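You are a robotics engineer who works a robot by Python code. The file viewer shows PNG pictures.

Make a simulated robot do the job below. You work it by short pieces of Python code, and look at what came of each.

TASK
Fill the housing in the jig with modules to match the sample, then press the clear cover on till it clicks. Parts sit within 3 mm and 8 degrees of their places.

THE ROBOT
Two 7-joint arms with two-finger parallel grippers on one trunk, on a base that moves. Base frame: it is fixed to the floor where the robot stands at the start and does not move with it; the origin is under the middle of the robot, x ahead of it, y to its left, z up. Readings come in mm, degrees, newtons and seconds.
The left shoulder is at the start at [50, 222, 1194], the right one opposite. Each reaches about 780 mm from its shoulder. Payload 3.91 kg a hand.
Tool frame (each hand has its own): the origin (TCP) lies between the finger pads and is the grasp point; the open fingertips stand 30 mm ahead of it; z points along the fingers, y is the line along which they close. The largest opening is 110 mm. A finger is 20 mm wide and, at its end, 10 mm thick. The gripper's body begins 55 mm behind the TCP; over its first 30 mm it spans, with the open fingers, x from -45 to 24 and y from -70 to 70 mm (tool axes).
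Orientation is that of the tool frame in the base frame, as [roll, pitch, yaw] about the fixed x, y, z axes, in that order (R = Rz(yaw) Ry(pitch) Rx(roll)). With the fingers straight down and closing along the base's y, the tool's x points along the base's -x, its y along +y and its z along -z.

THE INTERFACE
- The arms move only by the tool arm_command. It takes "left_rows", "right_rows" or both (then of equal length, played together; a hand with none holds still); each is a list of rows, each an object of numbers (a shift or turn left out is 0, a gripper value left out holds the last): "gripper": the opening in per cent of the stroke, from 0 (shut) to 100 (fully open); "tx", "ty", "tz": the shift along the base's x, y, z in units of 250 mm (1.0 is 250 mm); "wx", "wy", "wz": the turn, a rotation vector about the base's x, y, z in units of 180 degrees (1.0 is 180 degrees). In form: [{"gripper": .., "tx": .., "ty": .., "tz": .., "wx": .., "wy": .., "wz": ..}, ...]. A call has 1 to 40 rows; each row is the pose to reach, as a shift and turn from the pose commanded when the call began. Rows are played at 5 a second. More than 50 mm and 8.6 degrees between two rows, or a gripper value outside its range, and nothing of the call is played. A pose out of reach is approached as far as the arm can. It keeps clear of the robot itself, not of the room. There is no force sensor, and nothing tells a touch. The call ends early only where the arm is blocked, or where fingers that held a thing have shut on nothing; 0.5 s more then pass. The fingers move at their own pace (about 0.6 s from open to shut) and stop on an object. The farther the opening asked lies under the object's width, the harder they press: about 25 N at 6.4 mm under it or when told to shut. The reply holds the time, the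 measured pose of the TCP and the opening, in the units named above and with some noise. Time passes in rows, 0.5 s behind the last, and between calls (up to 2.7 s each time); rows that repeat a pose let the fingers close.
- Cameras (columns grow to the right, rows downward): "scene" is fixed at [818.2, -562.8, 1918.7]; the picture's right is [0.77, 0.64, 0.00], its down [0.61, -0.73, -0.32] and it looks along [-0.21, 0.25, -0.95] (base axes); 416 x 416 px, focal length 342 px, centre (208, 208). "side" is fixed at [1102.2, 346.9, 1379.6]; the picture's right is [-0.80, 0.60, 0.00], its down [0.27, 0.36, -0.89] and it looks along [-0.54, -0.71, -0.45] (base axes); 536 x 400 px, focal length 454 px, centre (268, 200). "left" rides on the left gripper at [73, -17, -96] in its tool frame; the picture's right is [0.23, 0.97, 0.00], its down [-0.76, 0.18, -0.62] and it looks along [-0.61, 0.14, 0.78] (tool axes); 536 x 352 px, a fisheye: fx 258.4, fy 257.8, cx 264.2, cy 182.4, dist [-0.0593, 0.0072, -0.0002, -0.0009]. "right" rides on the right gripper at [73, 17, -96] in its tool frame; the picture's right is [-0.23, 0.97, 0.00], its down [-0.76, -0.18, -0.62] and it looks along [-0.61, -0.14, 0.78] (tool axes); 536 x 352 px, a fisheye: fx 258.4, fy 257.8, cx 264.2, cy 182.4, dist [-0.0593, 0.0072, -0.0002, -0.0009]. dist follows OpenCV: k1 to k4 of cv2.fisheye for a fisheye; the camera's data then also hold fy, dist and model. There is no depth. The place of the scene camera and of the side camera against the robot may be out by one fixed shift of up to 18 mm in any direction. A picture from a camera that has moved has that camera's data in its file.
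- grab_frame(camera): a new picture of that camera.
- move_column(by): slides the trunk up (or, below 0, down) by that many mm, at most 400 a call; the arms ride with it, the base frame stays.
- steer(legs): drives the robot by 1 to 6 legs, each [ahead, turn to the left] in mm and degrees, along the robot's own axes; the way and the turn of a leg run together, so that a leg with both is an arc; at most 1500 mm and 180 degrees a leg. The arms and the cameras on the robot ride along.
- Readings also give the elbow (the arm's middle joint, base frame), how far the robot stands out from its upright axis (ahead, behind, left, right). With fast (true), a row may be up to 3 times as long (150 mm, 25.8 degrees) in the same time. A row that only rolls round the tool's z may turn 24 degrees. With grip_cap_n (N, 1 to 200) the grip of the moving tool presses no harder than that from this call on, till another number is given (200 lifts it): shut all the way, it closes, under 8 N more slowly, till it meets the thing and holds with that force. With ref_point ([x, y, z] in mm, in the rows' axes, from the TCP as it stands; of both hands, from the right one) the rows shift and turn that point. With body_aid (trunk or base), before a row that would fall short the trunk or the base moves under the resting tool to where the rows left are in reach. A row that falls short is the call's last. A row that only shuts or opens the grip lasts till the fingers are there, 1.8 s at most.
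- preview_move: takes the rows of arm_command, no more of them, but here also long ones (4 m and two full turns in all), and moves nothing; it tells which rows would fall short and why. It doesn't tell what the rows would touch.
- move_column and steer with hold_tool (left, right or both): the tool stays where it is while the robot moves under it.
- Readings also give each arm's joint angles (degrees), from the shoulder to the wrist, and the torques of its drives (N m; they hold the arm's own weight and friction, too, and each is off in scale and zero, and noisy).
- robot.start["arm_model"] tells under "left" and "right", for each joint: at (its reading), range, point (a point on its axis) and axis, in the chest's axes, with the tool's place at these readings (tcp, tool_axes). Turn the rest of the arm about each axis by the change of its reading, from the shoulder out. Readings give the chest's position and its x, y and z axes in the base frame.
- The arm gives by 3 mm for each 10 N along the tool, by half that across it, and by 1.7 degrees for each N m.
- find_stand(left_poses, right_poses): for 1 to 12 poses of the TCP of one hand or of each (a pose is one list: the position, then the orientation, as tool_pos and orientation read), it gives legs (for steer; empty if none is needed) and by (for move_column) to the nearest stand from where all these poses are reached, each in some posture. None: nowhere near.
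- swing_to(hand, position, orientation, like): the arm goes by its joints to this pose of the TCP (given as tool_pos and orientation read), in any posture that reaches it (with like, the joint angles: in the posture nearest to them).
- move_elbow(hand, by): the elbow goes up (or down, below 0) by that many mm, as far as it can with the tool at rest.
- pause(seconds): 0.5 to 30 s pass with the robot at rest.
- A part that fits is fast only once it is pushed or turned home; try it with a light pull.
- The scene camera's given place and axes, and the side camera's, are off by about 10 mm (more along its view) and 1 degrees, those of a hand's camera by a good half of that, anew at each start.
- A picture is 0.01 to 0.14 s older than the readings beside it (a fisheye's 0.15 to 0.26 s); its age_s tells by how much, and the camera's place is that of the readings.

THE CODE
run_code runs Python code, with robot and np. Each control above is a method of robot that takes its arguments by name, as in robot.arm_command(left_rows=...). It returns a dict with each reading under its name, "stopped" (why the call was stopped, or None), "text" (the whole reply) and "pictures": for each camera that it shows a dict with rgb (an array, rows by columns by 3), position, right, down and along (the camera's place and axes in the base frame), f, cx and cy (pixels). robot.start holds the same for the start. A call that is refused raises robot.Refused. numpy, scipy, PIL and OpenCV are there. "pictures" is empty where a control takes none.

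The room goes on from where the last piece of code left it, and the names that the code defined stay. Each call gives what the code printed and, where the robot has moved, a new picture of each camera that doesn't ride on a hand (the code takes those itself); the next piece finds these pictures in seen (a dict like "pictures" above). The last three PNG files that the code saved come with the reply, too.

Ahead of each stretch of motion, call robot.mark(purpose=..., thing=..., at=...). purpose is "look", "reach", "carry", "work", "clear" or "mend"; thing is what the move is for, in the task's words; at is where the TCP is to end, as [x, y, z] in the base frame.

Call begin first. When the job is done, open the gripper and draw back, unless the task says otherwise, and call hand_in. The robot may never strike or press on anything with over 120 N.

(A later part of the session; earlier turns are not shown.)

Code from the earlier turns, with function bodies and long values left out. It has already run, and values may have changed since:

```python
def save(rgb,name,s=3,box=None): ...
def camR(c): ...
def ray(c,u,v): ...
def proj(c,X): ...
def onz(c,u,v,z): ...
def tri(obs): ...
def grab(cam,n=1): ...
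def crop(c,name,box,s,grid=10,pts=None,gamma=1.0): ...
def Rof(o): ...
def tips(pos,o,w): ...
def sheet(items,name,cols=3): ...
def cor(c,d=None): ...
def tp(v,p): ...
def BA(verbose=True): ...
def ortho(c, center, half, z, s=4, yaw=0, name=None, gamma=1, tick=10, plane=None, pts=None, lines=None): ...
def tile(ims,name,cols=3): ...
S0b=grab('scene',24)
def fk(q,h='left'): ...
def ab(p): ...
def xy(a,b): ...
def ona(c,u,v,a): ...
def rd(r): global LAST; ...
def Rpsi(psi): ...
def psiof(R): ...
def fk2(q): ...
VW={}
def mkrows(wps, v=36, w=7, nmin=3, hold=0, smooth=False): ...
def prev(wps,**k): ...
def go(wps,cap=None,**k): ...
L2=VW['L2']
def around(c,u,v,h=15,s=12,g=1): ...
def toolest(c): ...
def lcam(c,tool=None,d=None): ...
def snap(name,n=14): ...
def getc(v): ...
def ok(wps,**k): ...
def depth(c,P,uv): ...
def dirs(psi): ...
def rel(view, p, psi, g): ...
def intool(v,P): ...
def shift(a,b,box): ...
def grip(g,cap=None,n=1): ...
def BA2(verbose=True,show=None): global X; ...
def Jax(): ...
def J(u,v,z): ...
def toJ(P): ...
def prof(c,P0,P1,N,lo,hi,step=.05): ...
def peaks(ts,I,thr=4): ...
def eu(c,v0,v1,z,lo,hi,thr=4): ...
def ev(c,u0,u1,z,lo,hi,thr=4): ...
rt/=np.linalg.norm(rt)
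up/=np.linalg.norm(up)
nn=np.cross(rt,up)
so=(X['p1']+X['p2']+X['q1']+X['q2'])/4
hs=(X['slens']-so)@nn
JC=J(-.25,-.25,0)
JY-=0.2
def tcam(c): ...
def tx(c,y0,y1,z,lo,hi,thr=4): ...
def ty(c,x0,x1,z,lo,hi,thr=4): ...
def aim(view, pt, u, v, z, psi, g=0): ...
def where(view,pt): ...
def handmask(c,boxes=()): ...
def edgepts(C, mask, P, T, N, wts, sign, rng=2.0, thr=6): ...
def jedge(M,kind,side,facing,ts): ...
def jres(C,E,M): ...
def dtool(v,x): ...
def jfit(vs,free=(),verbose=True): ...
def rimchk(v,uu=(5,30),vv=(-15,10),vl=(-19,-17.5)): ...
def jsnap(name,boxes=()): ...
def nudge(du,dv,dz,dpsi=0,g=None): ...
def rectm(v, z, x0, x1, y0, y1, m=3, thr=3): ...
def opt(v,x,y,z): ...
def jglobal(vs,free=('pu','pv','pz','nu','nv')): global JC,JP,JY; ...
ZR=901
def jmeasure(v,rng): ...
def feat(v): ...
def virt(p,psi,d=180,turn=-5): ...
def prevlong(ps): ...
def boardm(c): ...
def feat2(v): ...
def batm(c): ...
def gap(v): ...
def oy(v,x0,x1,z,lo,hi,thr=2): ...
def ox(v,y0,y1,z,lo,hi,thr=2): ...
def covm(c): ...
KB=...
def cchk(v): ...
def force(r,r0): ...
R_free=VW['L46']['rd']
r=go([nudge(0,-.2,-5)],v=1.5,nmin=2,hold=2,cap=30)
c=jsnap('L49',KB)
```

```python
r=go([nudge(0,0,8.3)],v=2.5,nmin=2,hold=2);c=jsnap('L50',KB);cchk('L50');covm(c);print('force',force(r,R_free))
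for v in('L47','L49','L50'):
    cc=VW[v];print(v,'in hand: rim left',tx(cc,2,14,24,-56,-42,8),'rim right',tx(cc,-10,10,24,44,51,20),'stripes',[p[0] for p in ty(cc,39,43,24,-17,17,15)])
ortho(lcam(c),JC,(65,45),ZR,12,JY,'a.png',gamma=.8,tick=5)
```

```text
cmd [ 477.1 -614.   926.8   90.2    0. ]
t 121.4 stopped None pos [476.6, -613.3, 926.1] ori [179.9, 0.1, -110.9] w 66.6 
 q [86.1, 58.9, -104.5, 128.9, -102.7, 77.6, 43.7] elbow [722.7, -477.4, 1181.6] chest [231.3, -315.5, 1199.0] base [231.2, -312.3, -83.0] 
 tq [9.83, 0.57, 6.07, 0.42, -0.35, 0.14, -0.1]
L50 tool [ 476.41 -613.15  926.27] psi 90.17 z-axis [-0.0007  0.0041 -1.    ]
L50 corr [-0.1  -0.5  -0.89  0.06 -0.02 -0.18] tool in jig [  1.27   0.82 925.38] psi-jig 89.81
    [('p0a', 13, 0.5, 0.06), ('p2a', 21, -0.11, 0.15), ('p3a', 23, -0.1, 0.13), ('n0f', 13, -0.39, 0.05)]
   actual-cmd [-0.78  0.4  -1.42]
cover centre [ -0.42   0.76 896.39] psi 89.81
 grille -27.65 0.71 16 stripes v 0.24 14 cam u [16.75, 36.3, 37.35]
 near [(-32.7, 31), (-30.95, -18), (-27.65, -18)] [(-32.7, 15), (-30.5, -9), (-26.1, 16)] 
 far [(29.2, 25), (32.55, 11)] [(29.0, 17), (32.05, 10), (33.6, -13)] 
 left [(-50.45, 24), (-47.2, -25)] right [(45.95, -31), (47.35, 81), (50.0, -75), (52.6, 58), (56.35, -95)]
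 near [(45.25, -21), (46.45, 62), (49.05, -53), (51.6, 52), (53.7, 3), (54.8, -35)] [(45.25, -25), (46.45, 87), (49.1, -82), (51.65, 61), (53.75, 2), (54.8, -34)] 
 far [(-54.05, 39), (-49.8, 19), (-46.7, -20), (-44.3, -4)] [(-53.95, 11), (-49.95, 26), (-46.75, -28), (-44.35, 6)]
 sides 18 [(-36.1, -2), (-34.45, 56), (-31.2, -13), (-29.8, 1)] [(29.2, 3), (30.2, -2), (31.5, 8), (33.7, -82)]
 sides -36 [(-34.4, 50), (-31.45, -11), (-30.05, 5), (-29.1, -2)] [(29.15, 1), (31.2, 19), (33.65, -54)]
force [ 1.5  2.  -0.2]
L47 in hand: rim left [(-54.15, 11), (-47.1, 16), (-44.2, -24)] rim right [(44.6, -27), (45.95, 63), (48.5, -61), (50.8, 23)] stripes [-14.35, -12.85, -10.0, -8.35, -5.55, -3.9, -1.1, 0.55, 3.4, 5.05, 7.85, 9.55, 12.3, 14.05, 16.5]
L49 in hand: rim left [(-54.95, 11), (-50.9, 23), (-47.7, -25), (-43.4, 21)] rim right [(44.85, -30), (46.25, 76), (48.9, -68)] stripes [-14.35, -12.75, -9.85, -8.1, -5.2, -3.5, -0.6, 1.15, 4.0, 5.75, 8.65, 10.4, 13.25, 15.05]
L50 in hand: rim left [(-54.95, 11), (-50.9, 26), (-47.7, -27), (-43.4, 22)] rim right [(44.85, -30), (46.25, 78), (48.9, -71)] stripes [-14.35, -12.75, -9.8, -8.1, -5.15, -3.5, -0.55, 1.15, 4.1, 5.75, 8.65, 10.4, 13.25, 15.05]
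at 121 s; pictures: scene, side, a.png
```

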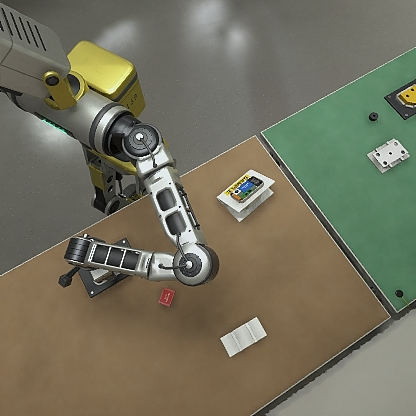

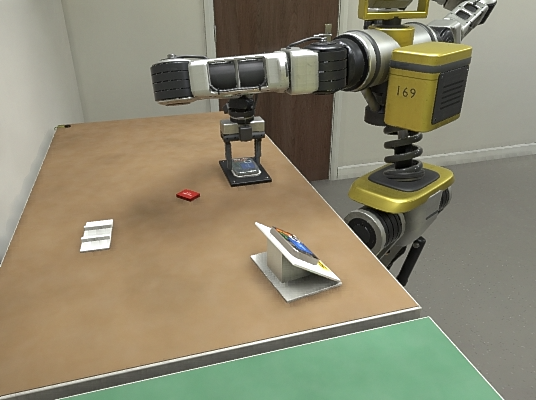

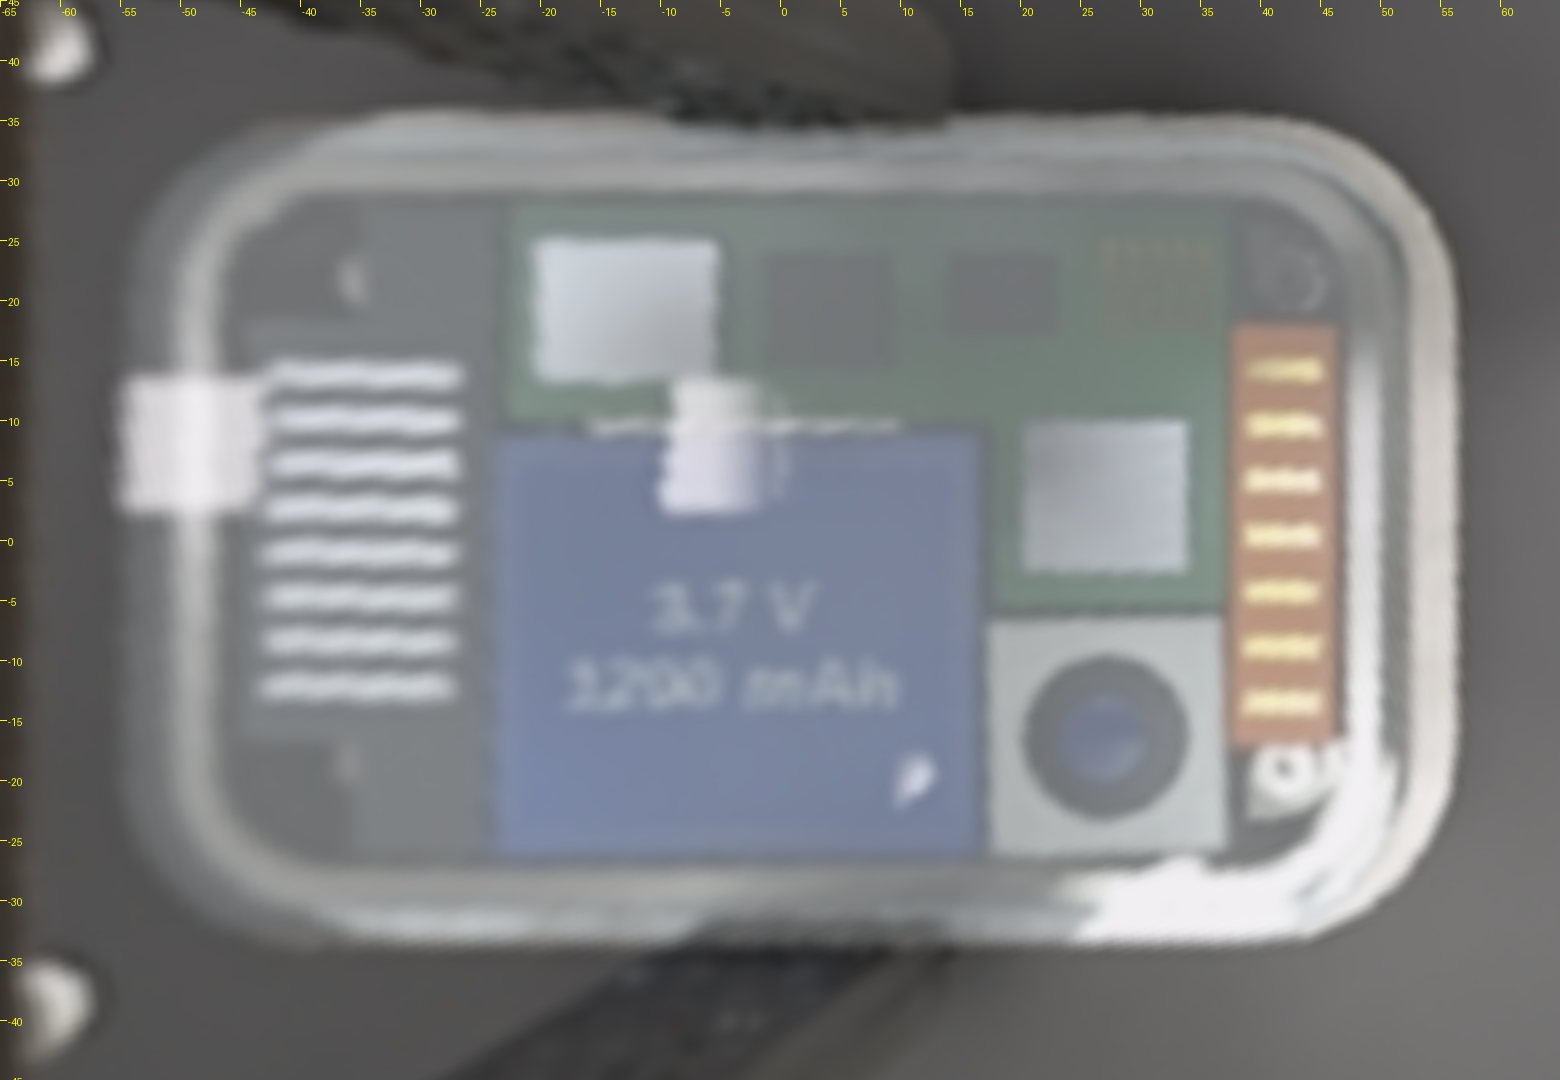

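```python
r=go([nudge(-.3,-.8,-3.6)],v=1.5,nmin=2,hold=1);print('force',force(r,R_free))
robot.mark(purpose='clear',thing='clear cover',at=[476,-614,1020])
r=grip(75,n=2);c=jsnap('L51',KB);cchk('L51')
ortho(lcam(c),JC,(65,45),ZR,12,JY,'a.png',gamma=.8,tick=5)
```

```text
cmd [ 476.5 -613.5  923.2   90.2    0. ]
t 122.7 stopped None pos [476.1, -613.2, 925.6] ori [-179.8, -0.3, -110.9] w 66.6 
 q [86.0, 58.9, -104.5, 129.2, -103.4, 77.5, 44.2] elbow [722.7, -477.4, 1181.6] chest [231.3, -315.4, 1199.0] base [231.2, -312.3, -83.0] 
 tq [8.4, 0.72, 5.35, 1.24, -0.04, -0.24, -0.11]
force [ 1.6 -0.4 -3.4]
t 123.5 stopped None pos [476.7, -613.4, 924.6] ori [-179.8, -0.3, -110.9] w 82.5 
 q [85.9, 58.9, -104.6, 129.2, -103.6, 77.4, 44.3] elbow [720.4, -476.8, 1181.6] chest [231.9, -316.2, 1198.2] base [231.2, -312.4, -83.0] 
 tq [9.14, -0.05, 5.44, 1.36, 0.19, 0.07, -0.13]
L51 tool [ 476.97 -613.2   924.07] psi 90.27 z-axis [ 0.0015 -0.0053 -1.    ]
L51 corr [-1.25 -0.44 -0.16  0.16 -0.02 -0.06] tool in jig [  1.47   0.27 923.91] psi-jig 90.03
    [('p0a', 13, 0.49, 0.05), ('p2a', 20, -0.05, 0.13), ('p3a', 26, -0.01, 0.11), ('n0f', 13, -0.4, 0.06)]
   actual-cmd [-0.73 -0.16  0.71]
cover centre [ -0.03   0.34 894.91] psi 90.03
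 grille -34.55 0.22 16 stripes v -0.0 14 cam u [15.7, 17.15, 36.65]
 near [(-32.75, 26), (-31.1, -26), (-27.8, -17)] [(-32.75, 20), (-31.0, -16), (-27.7, -13), (-26.2, 18)] 
 far [(28.6, 27), (32.0, 14)] [(28.7, 17), (31.85, 20), (33.25, -12)] 
 left [(-52.6, 9), (-49.1, 22), (-45.95, -24)] right [(46.2, -31), (47.6, 75), (50.25, -69), (52.7, 62), (56.35, -96)]
at 124 s; pictures: scene, side, a.png
```

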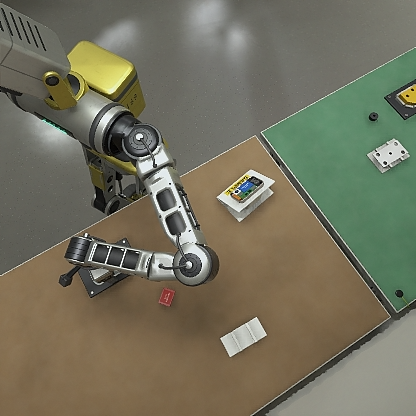

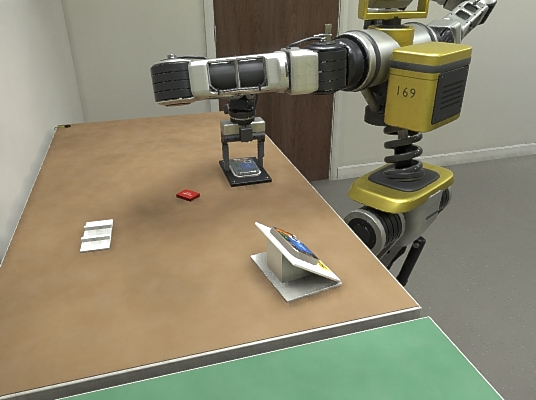

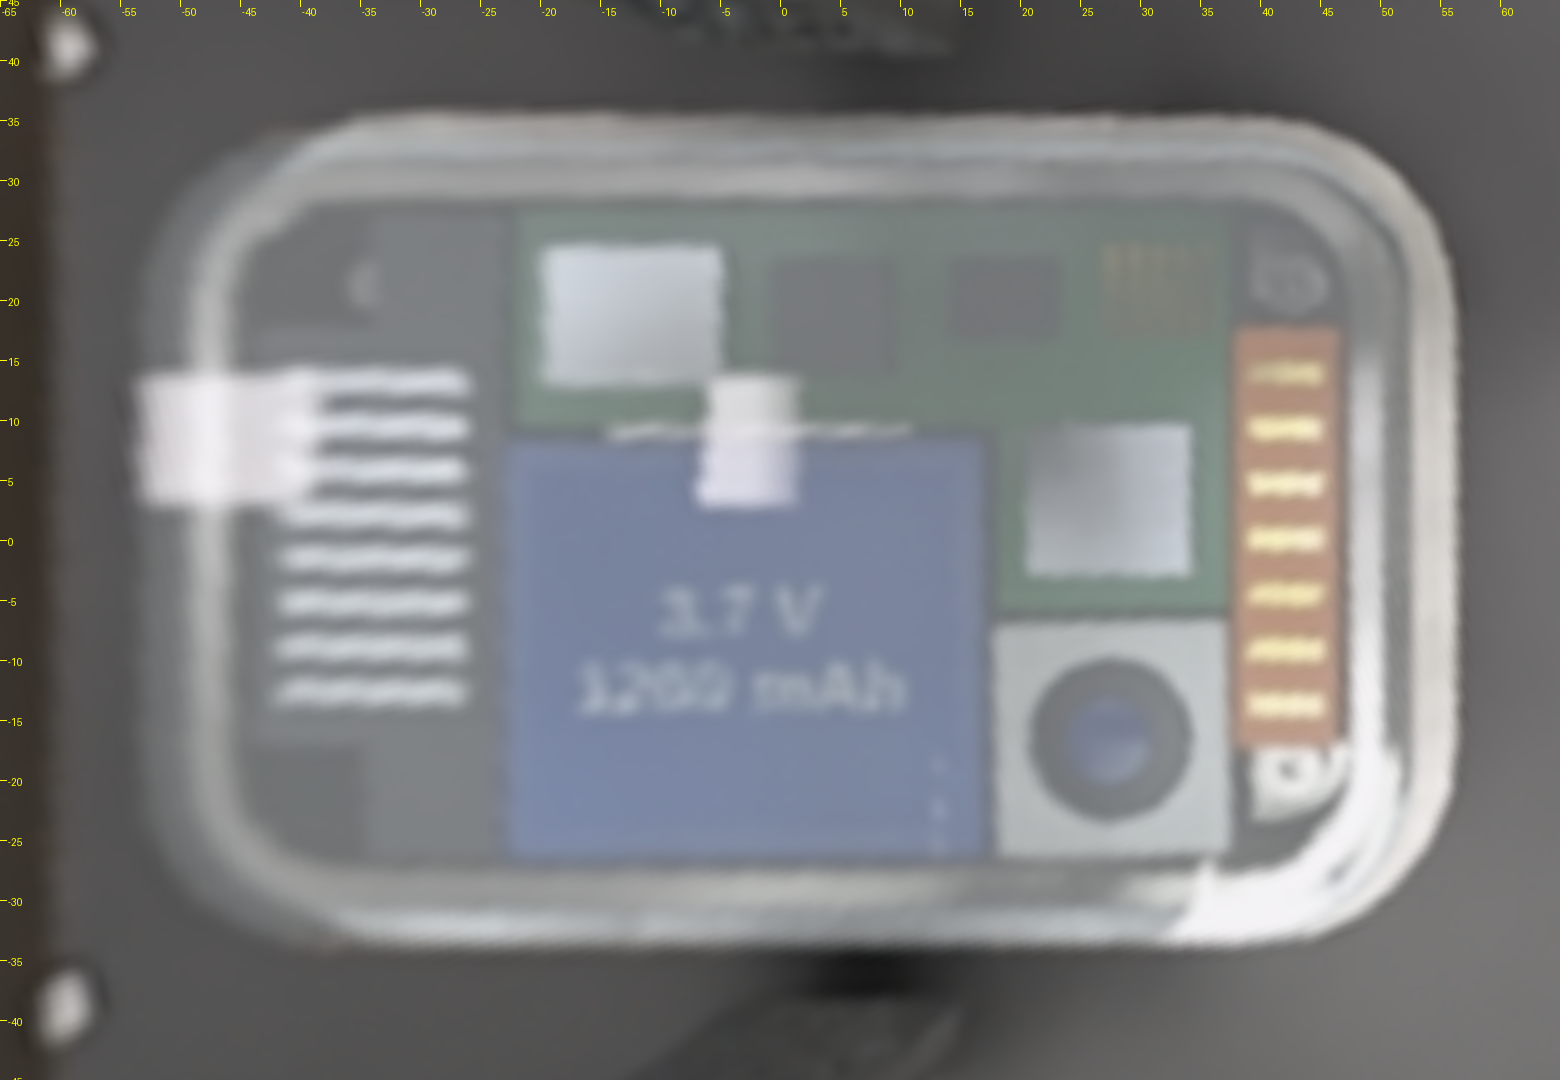

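```python
r=go([nudge(0,0,105,g=100)],v=25,hold=1);c=jsnap('L52')
S52=grab('scene',12);D52=grab('side',12)
tile([ortho(lcam(c),JC,(62,42),900.3,10,JY,gamma=.9,tick=5),ortho(lcam(L2),None,(62,42),None,10,plane=(so+nn*hs+up*12,rt,up),gamma=.9,tick=5)],'a.png',1)
for n,b in {'red':(155,285,180,310),'sample':(212,165,280,225),'stand':(216,312,272,362)}.items(): print(n,shift(S0b,S52,b).round(2))
crop(D52,'b.png',(210,145,280,195),14,grid=5,gamma=.8)
```

```text
cmd [ 476.5 -613.5 1028.2   90.2  100. ]
t 125.4 stopped None pos [474.0, -614.3, 1028.5] ori [-179.9, 0.1, -110.9] w 109.4 
 q [99.5, 60.3, -95.8, 131.5, -84.8, 89.0, 43.1] elbow [725.4, -471.5, 1219.9] chest [231.3, -315.7, 1197.9] base [231.2, -312.3, -83.0] 
 tq [9.12, -1.01, 5.69, -0.5, 0.19, 0.05, -0.11]
L52 tool [ 474.98 -613.67 1028.54] psi 90.28 z-axis [ 0.0027  0.0018 -1.    ]
L52 corr [ 0.27 -0.83 -0.74  0.24 -0.04  0.1 ] tool in jig [   2.45    0.14 1027.8 ] psi-jig 90.21
    [('p0a', 16, 0.1, 0.02), ('p1a', 33, -0.1, 0.05), ('p2a', 51, 0.01, 0.07), ('p3a', 53, -0.01, 0.06), ('n0f', 13, -0.4, 0.06), ('n2a', 26, 0.2, 0.08), ('n3a', 26, 0.39, 0.08)]
   actual-cmd [-1.21 -1.03 -0.4 ]
red [-0.04  0.06]
sample [ 0.02 -0.03]
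stand [0.12 0.07]
at 125 s; pictures: scene, side, a.png, b.png
```

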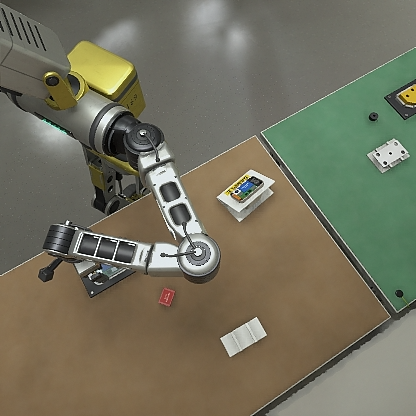

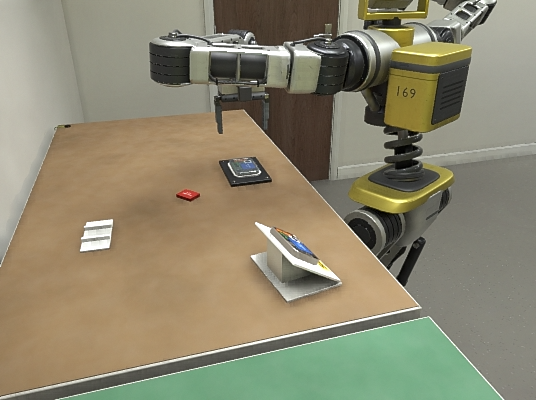

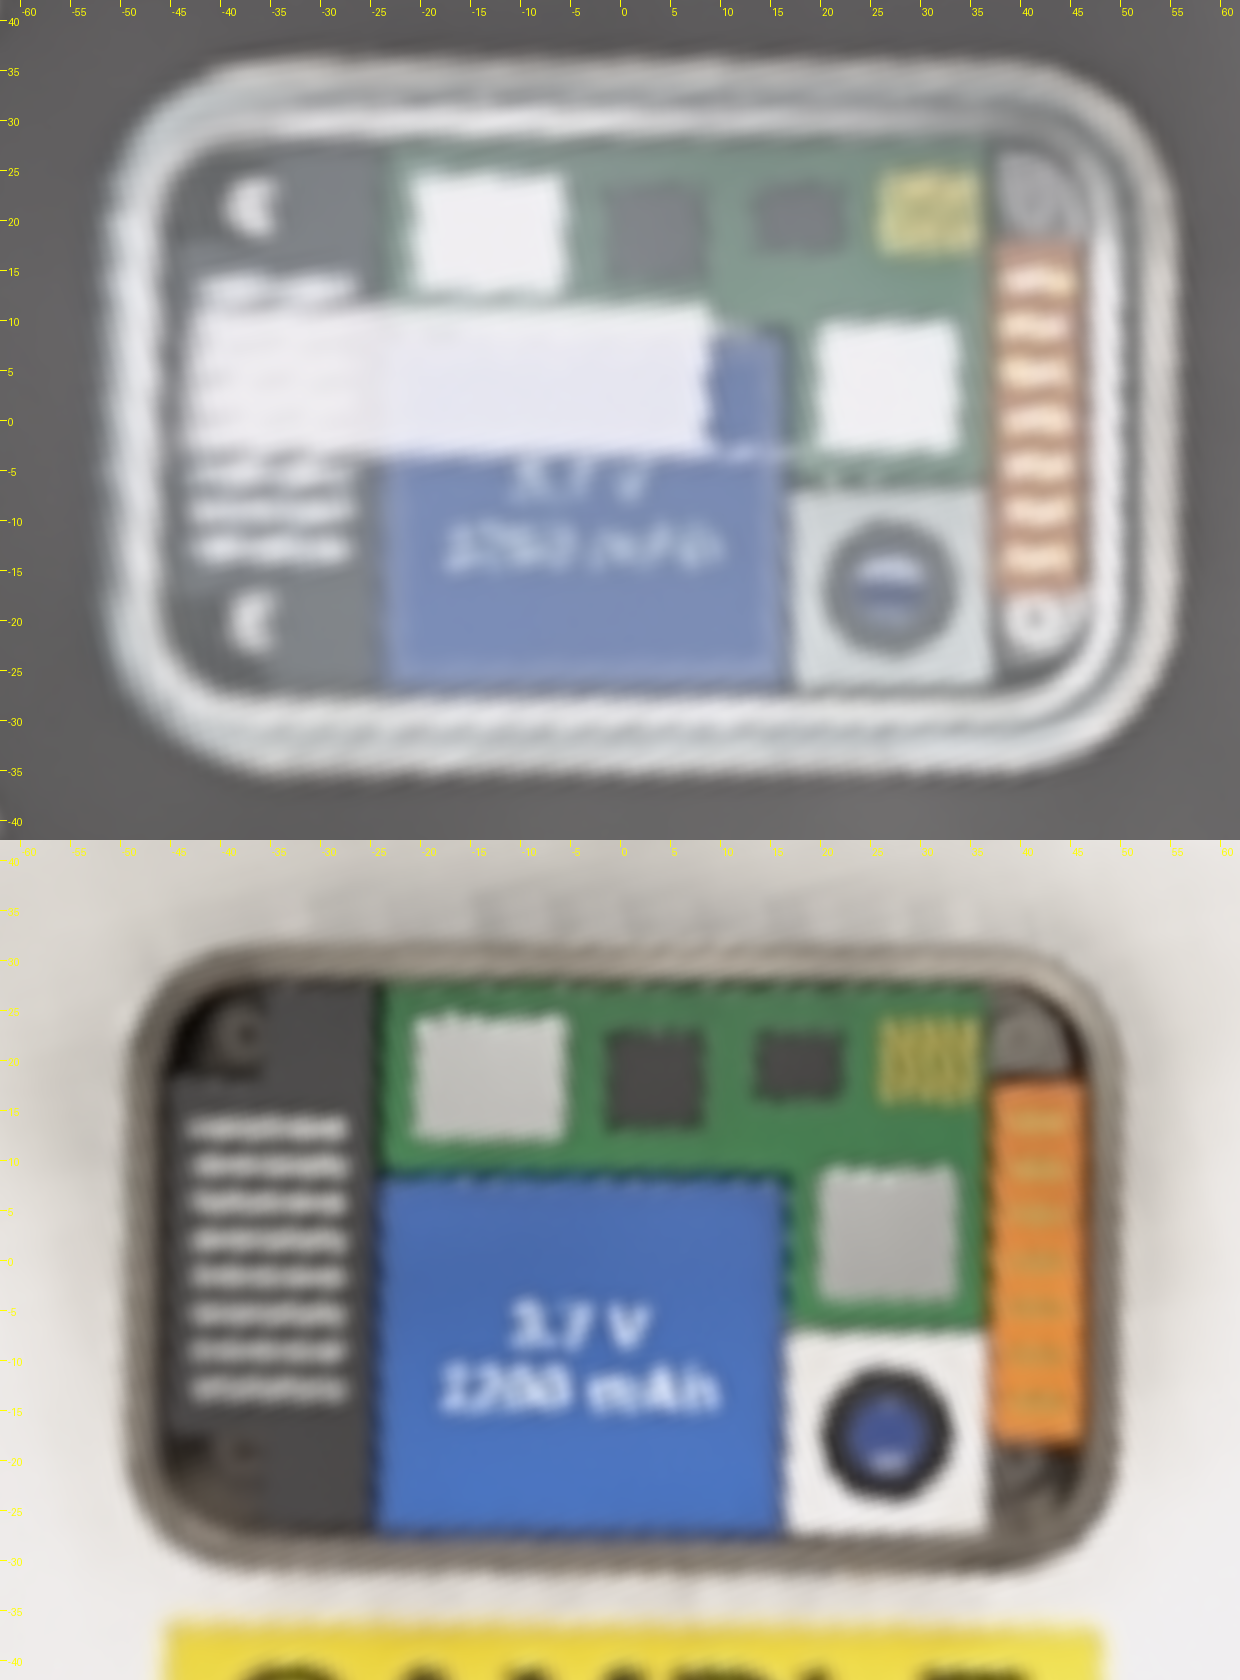

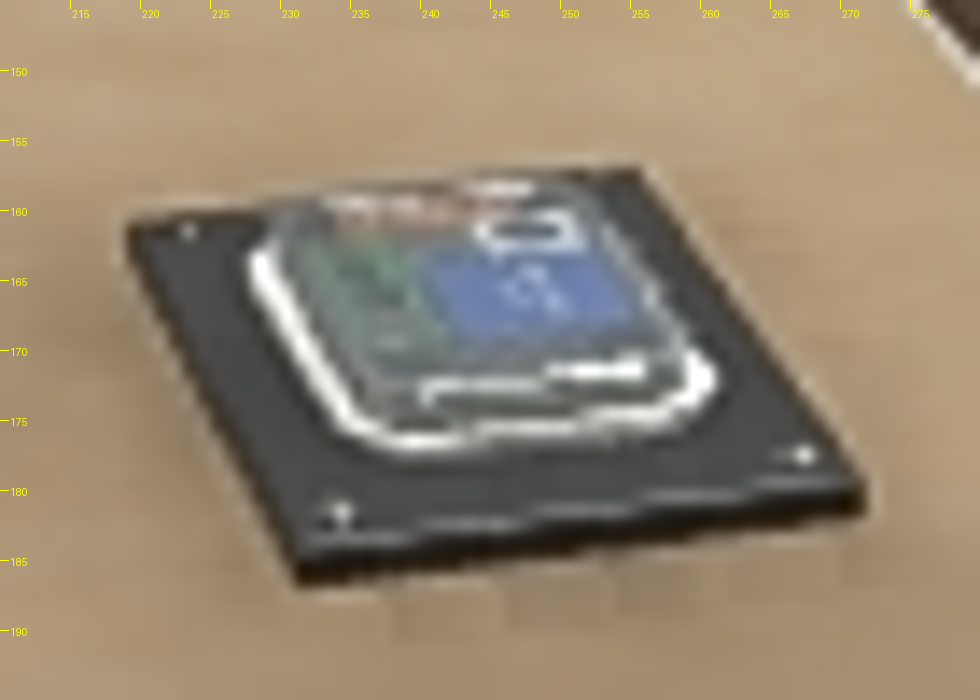

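Request:
hand_in()

```text
Handed in.
```

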